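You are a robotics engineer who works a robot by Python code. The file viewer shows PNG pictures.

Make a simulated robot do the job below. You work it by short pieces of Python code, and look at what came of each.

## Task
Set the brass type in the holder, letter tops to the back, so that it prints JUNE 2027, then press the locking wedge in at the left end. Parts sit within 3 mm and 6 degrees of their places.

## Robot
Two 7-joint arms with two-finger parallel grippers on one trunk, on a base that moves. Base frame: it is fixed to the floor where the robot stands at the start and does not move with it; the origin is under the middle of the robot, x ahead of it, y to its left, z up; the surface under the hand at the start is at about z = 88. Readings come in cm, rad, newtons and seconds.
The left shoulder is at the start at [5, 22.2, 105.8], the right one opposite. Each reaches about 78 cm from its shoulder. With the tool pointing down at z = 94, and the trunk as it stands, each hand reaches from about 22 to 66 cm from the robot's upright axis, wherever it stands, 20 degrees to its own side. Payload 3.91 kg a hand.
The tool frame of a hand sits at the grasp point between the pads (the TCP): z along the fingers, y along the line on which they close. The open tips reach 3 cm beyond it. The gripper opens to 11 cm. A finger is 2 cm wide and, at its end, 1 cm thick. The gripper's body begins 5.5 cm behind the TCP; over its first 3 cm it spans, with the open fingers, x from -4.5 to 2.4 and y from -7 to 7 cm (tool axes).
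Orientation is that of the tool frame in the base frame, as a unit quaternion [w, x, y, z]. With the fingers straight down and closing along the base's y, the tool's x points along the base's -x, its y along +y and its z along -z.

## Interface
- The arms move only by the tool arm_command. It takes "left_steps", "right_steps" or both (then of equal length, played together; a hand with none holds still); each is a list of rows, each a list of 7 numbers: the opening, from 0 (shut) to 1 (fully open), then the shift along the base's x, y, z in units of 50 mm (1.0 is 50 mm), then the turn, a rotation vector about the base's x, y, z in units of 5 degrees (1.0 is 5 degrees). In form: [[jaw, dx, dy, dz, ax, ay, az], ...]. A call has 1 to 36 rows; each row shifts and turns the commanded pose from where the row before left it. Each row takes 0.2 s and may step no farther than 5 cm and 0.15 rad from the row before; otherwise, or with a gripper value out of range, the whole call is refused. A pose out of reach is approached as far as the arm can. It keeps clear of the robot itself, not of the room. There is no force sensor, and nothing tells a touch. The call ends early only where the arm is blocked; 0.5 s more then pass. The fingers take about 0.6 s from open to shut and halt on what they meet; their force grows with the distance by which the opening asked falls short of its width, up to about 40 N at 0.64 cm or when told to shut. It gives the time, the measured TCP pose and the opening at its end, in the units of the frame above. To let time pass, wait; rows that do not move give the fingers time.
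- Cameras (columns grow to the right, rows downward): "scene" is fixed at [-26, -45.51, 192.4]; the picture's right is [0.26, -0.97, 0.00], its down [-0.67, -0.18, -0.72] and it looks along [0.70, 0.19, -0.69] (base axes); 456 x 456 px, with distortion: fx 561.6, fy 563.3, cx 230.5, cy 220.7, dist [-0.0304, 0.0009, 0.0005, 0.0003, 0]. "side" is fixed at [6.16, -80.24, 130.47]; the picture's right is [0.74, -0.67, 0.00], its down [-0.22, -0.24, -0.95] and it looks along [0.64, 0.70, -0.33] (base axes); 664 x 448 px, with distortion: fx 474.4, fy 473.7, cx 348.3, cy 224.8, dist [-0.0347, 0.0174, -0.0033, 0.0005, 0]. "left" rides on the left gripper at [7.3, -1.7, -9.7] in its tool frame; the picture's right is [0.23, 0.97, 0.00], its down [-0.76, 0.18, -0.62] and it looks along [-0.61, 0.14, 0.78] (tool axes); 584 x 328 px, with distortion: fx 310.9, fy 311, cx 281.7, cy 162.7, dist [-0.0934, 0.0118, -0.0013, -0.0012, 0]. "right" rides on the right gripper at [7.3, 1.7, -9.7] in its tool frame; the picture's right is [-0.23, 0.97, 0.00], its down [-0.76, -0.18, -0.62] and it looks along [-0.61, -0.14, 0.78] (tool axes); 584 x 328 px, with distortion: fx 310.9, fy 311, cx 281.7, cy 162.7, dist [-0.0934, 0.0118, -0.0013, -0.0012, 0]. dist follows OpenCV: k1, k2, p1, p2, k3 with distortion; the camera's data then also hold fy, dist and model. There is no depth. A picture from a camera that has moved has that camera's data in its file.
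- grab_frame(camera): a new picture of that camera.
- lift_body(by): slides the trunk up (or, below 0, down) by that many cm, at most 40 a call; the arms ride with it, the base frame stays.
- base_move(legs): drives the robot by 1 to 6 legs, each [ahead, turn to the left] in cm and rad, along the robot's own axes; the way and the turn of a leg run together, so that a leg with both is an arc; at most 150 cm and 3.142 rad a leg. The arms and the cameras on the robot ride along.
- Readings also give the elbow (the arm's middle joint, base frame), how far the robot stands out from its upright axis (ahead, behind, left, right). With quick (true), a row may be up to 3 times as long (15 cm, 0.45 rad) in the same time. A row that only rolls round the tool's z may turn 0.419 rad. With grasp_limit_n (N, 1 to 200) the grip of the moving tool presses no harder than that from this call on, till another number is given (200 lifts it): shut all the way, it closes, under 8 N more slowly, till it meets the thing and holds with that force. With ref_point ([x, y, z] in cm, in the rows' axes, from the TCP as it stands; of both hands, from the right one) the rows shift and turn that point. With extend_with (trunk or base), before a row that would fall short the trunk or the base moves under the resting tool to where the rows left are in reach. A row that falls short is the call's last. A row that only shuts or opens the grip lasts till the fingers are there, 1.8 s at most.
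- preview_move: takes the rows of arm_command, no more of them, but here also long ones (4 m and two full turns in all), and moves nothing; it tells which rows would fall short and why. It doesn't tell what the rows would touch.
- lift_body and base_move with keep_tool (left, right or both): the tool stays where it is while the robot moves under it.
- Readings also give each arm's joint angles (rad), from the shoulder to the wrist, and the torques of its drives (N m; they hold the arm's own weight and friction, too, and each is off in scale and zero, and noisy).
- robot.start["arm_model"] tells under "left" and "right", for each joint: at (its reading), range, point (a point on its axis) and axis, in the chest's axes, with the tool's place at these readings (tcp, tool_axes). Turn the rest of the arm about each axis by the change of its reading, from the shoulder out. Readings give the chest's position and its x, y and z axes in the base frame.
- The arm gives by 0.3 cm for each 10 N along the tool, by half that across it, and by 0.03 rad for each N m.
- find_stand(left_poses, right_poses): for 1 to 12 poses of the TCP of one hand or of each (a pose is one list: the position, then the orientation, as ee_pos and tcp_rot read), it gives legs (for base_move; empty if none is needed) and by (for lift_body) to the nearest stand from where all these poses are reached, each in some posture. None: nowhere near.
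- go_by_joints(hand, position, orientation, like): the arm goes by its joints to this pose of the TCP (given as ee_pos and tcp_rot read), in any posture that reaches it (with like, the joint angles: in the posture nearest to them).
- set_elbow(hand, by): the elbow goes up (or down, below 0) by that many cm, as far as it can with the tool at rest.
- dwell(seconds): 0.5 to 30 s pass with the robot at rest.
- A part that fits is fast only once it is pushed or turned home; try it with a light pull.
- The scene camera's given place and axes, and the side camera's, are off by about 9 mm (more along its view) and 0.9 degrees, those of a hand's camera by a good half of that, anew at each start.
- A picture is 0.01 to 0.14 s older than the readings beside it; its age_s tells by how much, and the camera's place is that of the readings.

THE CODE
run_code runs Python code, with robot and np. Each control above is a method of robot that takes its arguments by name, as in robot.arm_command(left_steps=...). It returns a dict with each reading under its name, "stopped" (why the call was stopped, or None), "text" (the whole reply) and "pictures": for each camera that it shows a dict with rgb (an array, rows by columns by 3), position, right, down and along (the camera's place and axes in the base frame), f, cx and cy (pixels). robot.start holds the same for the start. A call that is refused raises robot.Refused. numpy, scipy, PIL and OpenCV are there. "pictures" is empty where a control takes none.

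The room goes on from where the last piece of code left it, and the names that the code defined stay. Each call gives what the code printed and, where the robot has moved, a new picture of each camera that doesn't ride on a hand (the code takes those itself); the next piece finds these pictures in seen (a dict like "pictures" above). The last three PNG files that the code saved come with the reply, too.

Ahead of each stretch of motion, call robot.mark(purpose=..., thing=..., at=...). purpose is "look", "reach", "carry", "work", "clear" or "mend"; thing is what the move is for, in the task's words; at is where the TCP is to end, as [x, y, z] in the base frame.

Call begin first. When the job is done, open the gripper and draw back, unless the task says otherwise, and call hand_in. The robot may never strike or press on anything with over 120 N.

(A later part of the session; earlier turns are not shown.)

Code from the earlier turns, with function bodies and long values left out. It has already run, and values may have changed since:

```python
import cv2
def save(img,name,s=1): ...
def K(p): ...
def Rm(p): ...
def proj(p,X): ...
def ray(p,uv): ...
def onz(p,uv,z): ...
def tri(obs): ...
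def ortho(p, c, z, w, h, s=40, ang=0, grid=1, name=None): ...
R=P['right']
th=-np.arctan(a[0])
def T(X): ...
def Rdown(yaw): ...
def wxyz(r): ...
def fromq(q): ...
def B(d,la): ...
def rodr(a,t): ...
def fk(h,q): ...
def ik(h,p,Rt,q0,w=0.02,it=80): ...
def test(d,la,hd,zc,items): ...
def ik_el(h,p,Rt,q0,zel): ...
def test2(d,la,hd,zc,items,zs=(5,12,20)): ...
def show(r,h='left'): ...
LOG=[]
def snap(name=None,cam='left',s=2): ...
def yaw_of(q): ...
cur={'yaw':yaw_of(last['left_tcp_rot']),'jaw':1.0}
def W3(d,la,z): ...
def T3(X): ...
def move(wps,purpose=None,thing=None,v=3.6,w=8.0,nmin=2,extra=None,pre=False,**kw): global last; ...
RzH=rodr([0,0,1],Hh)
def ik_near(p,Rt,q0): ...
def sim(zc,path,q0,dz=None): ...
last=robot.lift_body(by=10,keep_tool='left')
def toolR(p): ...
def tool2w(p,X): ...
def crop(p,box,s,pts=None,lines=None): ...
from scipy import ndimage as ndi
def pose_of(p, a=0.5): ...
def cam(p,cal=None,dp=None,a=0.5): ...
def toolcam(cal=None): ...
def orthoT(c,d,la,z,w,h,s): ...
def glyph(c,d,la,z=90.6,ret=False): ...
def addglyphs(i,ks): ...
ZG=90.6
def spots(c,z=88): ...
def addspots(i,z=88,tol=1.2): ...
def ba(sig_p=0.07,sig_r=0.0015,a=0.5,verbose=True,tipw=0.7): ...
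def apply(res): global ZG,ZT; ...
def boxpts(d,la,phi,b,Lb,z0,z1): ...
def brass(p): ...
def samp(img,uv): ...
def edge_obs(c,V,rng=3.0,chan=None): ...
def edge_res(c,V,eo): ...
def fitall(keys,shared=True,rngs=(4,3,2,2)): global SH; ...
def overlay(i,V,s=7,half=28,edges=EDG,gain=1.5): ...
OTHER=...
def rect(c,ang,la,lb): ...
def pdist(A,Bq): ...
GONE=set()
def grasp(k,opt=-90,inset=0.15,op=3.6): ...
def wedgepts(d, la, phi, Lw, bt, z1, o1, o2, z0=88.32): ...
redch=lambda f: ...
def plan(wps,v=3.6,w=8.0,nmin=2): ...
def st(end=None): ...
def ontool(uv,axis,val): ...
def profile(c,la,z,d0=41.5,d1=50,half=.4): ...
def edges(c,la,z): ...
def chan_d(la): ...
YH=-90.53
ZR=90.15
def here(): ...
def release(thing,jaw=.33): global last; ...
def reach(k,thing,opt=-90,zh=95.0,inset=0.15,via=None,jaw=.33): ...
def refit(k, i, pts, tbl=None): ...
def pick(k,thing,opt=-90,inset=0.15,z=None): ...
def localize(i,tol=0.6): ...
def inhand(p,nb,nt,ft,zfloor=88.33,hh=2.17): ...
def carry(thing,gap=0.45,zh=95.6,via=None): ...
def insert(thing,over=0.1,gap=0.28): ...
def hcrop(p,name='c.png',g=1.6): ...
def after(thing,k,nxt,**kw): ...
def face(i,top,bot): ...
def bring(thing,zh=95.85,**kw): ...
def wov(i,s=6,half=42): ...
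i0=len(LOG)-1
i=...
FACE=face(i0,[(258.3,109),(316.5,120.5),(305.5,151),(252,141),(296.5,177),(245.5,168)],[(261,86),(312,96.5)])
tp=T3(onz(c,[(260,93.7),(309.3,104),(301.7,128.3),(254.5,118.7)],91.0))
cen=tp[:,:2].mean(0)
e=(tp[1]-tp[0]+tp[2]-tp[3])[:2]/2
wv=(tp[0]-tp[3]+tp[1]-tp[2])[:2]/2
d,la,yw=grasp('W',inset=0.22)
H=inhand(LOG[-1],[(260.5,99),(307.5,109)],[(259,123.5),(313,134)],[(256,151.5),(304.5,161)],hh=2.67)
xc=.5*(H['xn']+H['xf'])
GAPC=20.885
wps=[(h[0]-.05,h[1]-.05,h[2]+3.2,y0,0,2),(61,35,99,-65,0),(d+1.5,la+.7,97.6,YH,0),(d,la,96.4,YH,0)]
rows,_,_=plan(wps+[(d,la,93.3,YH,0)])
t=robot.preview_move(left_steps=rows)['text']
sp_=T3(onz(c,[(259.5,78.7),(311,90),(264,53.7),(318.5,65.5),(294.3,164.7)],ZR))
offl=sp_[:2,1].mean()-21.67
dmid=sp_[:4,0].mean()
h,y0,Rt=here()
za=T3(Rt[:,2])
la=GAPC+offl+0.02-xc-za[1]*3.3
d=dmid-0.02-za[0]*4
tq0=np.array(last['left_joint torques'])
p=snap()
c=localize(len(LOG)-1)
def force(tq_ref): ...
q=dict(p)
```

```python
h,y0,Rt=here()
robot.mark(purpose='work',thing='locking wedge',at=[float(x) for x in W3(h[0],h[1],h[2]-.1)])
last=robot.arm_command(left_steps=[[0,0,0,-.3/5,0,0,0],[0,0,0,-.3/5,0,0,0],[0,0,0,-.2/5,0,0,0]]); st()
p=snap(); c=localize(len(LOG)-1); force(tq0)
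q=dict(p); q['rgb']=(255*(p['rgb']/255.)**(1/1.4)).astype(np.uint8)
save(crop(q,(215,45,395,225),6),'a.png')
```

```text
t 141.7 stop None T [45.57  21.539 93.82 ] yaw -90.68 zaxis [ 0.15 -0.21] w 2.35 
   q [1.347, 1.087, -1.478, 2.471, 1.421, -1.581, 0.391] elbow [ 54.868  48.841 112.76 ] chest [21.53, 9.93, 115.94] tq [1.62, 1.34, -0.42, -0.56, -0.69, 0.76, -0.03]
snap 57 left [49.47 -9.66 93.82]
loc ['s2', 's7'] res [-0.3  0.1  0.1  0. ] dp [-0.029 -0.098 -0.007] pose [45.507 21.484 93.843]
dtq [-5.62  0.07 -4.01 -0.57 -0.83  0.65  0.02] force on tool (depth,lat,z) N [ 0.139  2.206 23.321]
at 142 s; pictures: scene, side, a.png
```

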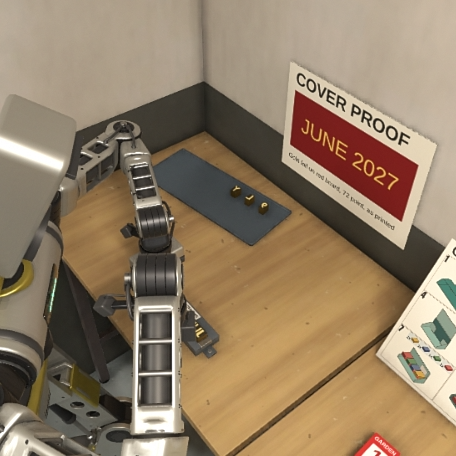

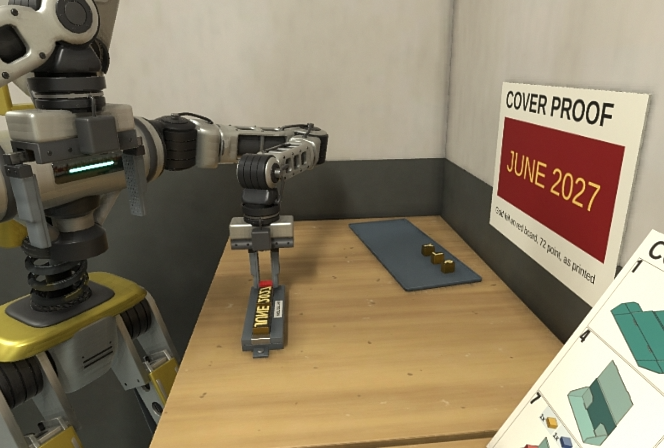

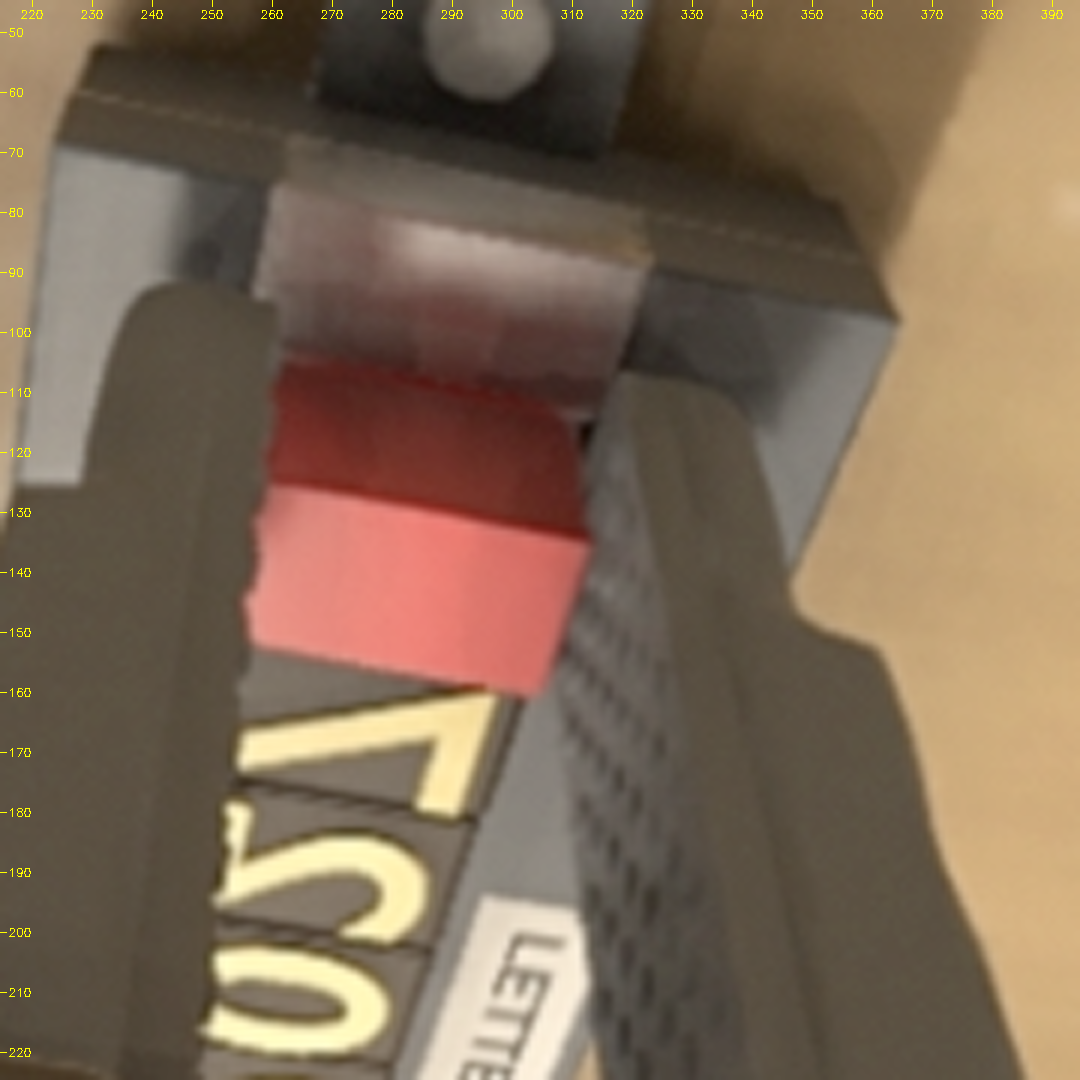

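```python
def gl_obs(j,d,la,z):
    c=cam(LOG[j]); im,X,uv=orthoT(c,d,la,z,1.7,2.8,50); g=im[...,1].astype(float); yel=(im[...,0].astype(int)-im[...,2]>40)
    m=(g>0.5*(np.percentile(g,97)+70))&yel
    lab,k=ndi.label(~m); j0=lab[70,42]
    if j0==0 or (lab==j0).sum()>3500: return None
    return c,proj(c,X[lab==j0].mean(0))
ob=[(j,gl_obs(j,45.45,16.03,91.45)) for j in (42,46,47,50,51,52,55,56,57)]
ob=[(j,o) for j,o in ob if o]; X,e=tri([o for _,o in ob]); print([j for j,_ in ob],T3(X),e)
# the same with the rail label's corner and the stop's corner as references
for nm,o in {'label':[(32,(346.7,61.3)),(37,(335.5,91)),(47,(316,149)),(52,(304.5,169.3)),(55,(294.3,164.7)),(56,(296,193)),(57,(295.3,194))]}.items():
    X,e=tri([(cam(LOG[j]),np.array(u)) for j,u in o]); print(nm,T3(X),e)
print('wedge top',cam(LOG[57])['x'][2]-(H['zb']-2.67),'on tray: wedge top 91.0, glyph top',ZG)
# wedge top edge, pictures 53 (hover) and 54 (gripped)
for a,b in (((309.3,104),(313,134)),((301.7,128.3),(304.5,161))):
    print(T3(tri([(cam(LOG[53]),np.array(a)),(cam(LOG[54]),np.array(b))])[0]))
c=cam(LOG[0]); ortho(R,B(46.5,21),89.15,8,8,80,ang=th,name='o1.png');
```

```text
[42, 46, 47, 50, 51, 52, 55] [45.424 16.159 91.666] [array([ 0.4, -0.1]), array([-0.5,  0.7]), array([-0.1,  0.7]), array([ 0.1, -0.6]), array([-0.4,  0.3]), array([0.7, 0.1]), array([-0.1, -0.7])]
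label [47.248 16.515 90.266] [array([-0.3, -0.1]), array([ 0.1, -0. ]), array([-0.6,  0.9]), array([ 0.8, -0.2]), array([ 0.2, -0.9]), array([-0.5,  0.5]), array([0.2, 0. ])]
wedge top 91.81376902040724 on tray: wedge top 91.0, glyph top 90.63509857577436
[70.321 53.261 91.014]
[71.098 52.407 91.468]
at 142 s; pictures: o1.png
```

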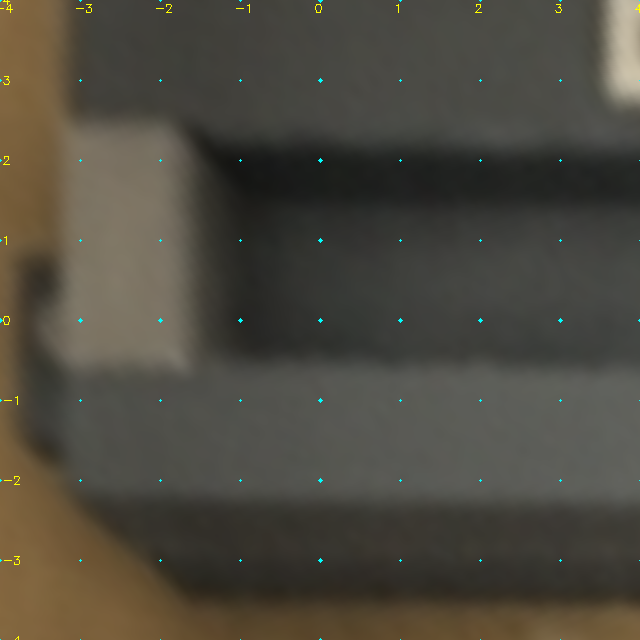

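```python
h,y0,Rt=here()
robot.mark(purpose='work',thing='locking wedge',at=[float(x) for x in W3(h[0],h[1],h[2]+.05)])
last=robot.arm_command(left_steps=[[0,0,0,.5/5,0,0,0],[0,0,0,.3/5,0,0,0],[0,0,0,.17/5,0,0,0]]); st()
p=snap(); c=localize(len(LOG)-1); force(tq0)
def g8(p,box=(215,45,395,225),s=3):
    q=dict(p); q['rgb']=(255*(p['rgb']/255.)**(1/1.4)).astype(np.uint8); return crop(q,box,s)
save(np.hstack([g8(LOG[j]) for j in (56,57,58)]),'a.png')
for j in (57,58):
    a=LOG[56]['rgb'].astype(np.float32).mean(2); b=LOG[j]['rgb'].astype(np.float32).mean(2)
    for nm,(x0,y0_,x1,y1) in {'tab':(262,25,330,70),'corner':(335,70,380,115),'label':(275,190,308,250),'wedge':(265,120,318,150)}.items():
        Wm=np.eye(2,3,dtype=np.float32); Wm[:,2]=(x0,y0_)
        try: _,Wm=cv2.findTransformECC(a[y0_:y1,x0:x1],b,Wm,cv2.MOTION_TRANSLATION); print(j,nm,Wm[:,2]-(x0,y0_))
        except Exception as ex: print(j,nm,'fail')
```

```text
t 142.5 stop None T [45.582 21.523 93.82 ] yaw -90.68 zaxis [-0.05 -0.1 ] w 2.35 
   q [1.349, 1.084, -1.477, 2.473, 1.428, -1.587, 0.398] elbow [ 55.363  48.945 112.51 ] chest [21.76, 9.79, 115.78] tq [8.78, 0.47, 4.02, -0.07, -0.05, 0.59, -0.07]
snap 58 left [49.47 -9.68 93.82]
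loc ['s2', 's7'] res [-0.1  0.2  0.  -0.1] dp [-0.042 -0.062  0.01 ] pose [45.54  21.469 93.836]
dtq [ 1.54 -0.8   0.43 -0.08 -0.19  0.48 -0.02] force on tool (depth,lat,z) N [ 0.011  2.491 -2.609]
57 tab [-0.742  1.027]
57 corner [-0.723  1.004]
57 label [-0.231  0.559]
57 wedge [-0.007  0.13 ]
58 tab [-0.698  0.89 ]
58 corner [-0.657  0.971]
58 label [-0.276  0.569]
58 wedge [-0.002  0.16 ]
at 143 s; pictures: scene, side, a.png
```

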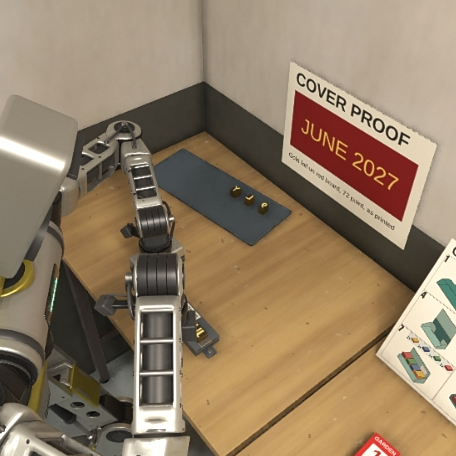

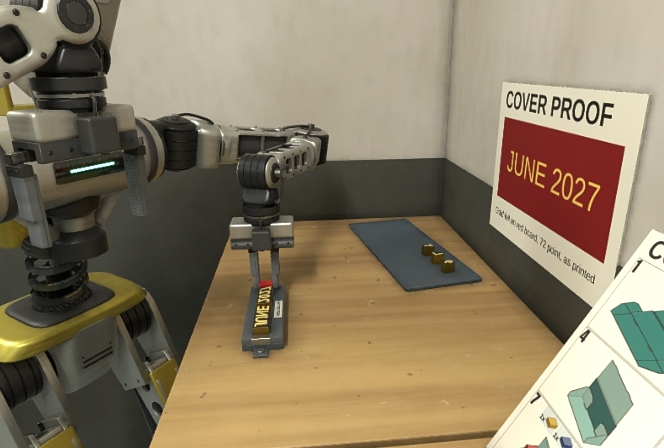

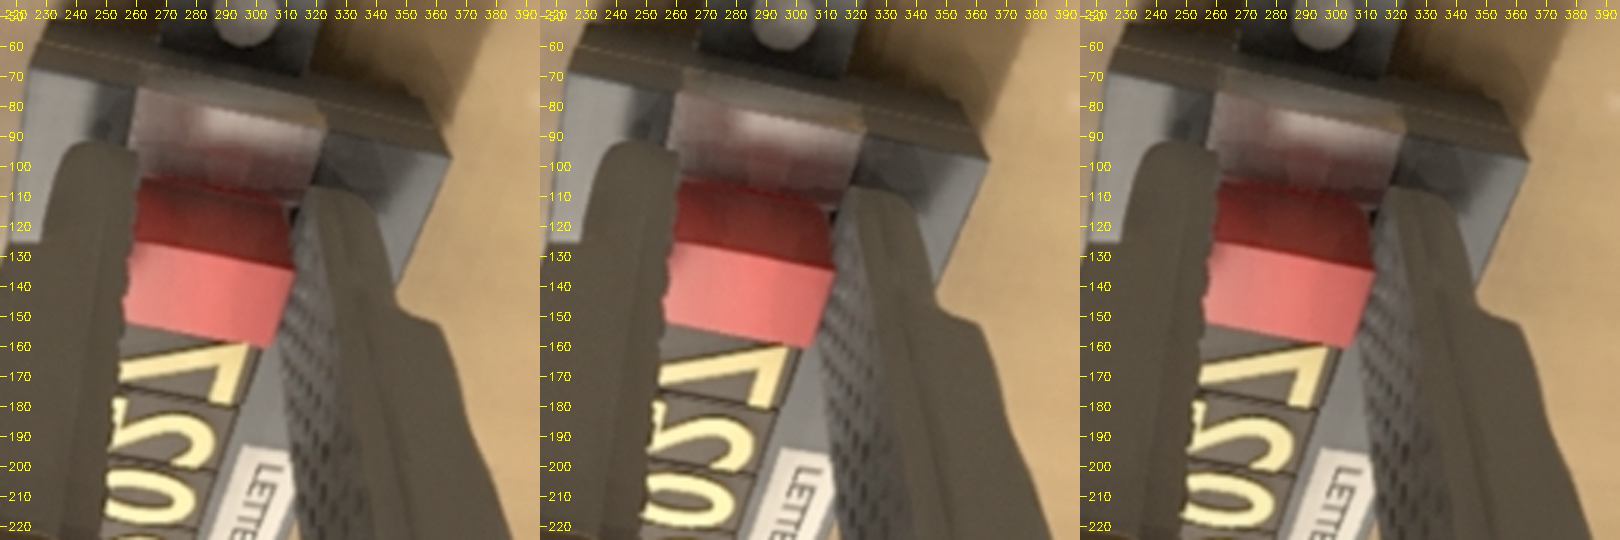

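```python
release('locking wedge',jaw=.36)
h,y0,_=here()
wps=[(h[0],h[1],h[2]+3.2,y0,.4,2),(48,23,106,y0,1)]
rows,_,_=plan(wps); t=robot.preview_move(left_steps=rows)['text']; print(t)
if 'every row is in reach' in t:
    move(wps,'clear','locking wedge')
    p=snap('left.png'); c=localize(len(LOG)-1)
    im=ortho(c,B(45.4,13.6),91.45,22,9,52,ang=th,grid=0)
    save(np.vstack([im,im[:,::-1]]),'o1.png')
    sd=robot.grab_frame(camera='side')['pictures']['side']; sc=robot.grab_frame(camera='scene')['pictures']['scene']
    save(np.hstack([crop(sd,(225,270,305,365),7),crop(sc,(140,275,230,370),7)]),'s.png')
```

```text
t 143.1 stop None T [45.502 21.464 93.99 ] yaw -90.27 zaxis [0. 0.] w 3.94 
   q [1.351, 1.086, -1.475, 2.475, 1.429, -1.588, 0.405] elbow [ 55.694  48.444 112.62 ] chest [21.73, 9.79, 115.82] tq [7.83, 2.01, 3.39, -0.09, 0.13, 0.11, -0.06]
every row is in reach
t 145.4 stop None T [ 48.242  22.971 105.89 ] yaw -90.68 zaxis [-0.05 -0.1 ] w 10.98 err [ 0.242 -0.029 -0.11 ]
   q [1.607, 1.134, -1.218, 2.377, 1.868, -1.82, 0.302] elbow [ 54.883  50.019 117.02 ] chest [21.73, 9.78, 115.82] tq [7.01, -0.81, 3.36, -1.33, -0.08, 0.12, -0.06]
snap 59 left [ 52.47 -10.09 105.89]
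loc ['s0', 's1', 's2', 's4', 's6', 's7', 's8', 's9', 's18'] res [-0.1  0.3 -0.   0.1 -0.2  0.   0.2 -0.   0.2 -0.1 -0.2 -0.   0.2 -0.1  0.  -0.3 -0.1  0.3] dp [-0.025 -0.054 -0.02 ] pose [ 48.105  22.943 105.898]
at 145 s; pictures: scene, side, left.png, o1.png, s.png
```

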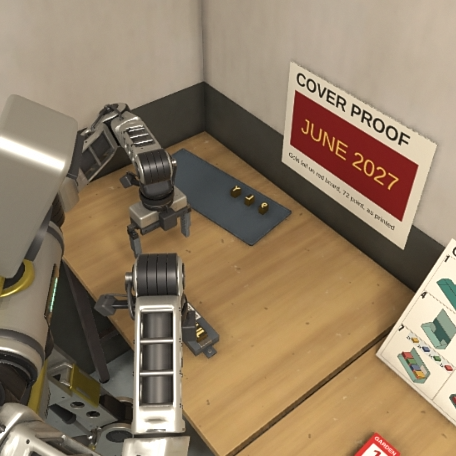

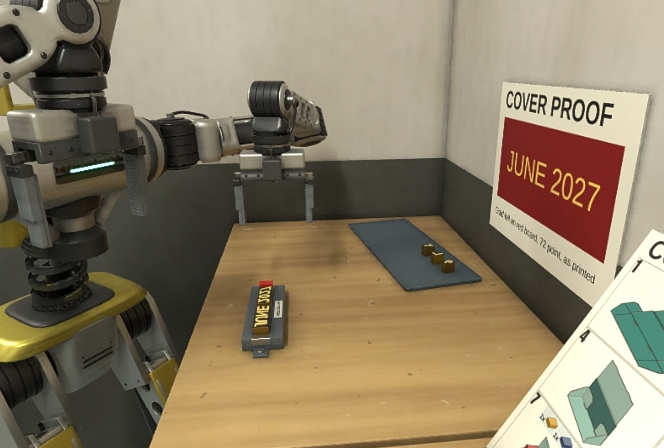

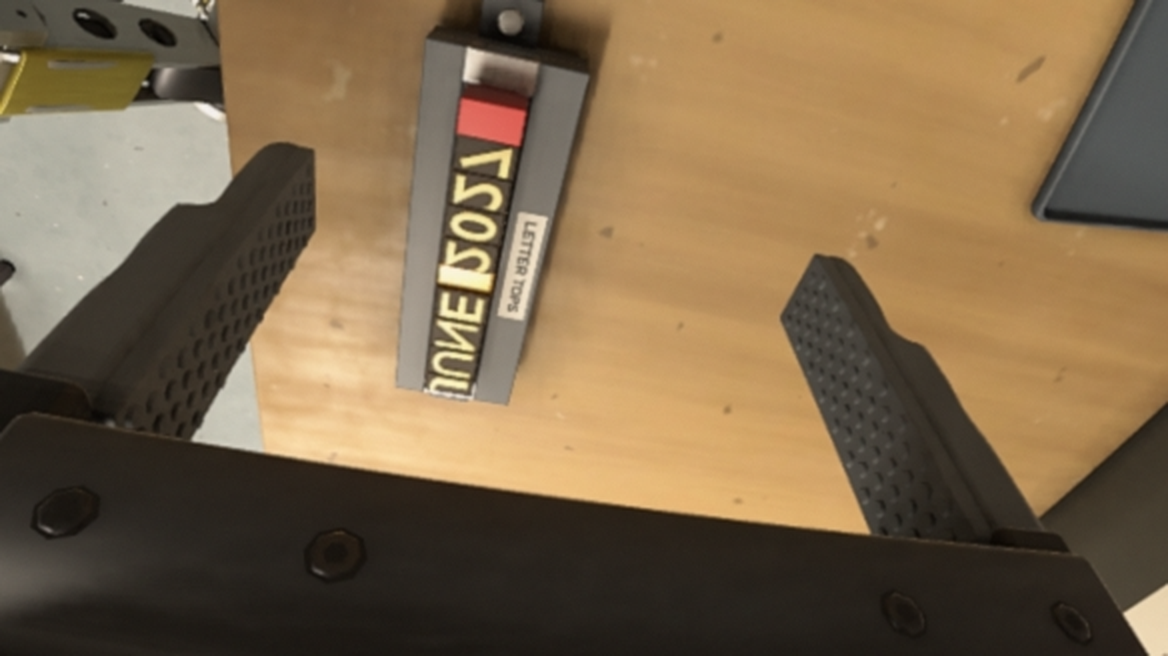

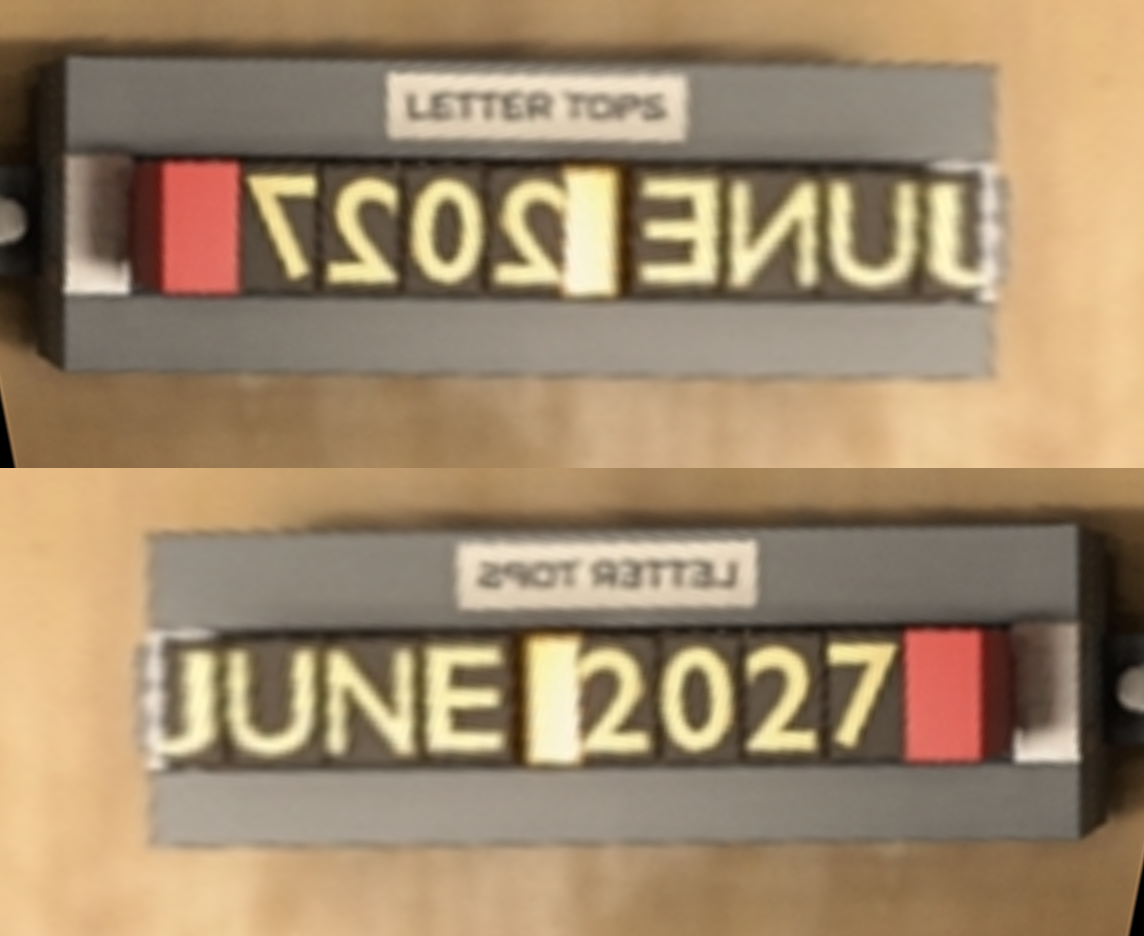

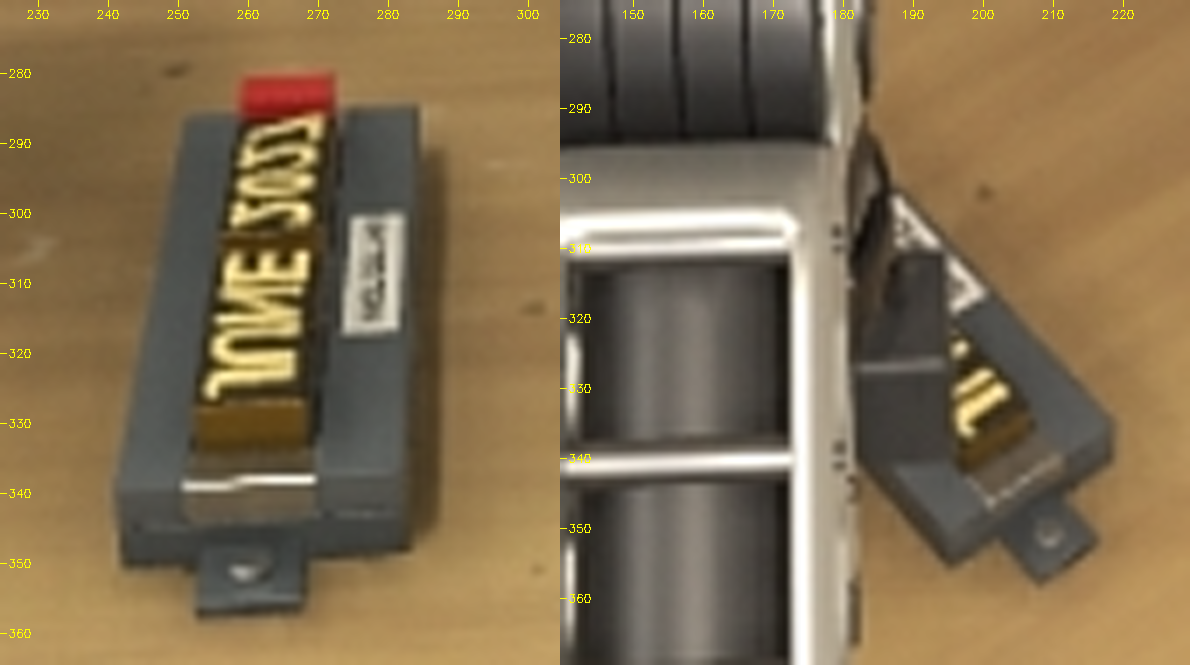

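Request:
hand_in()

```text
Handed in.
```

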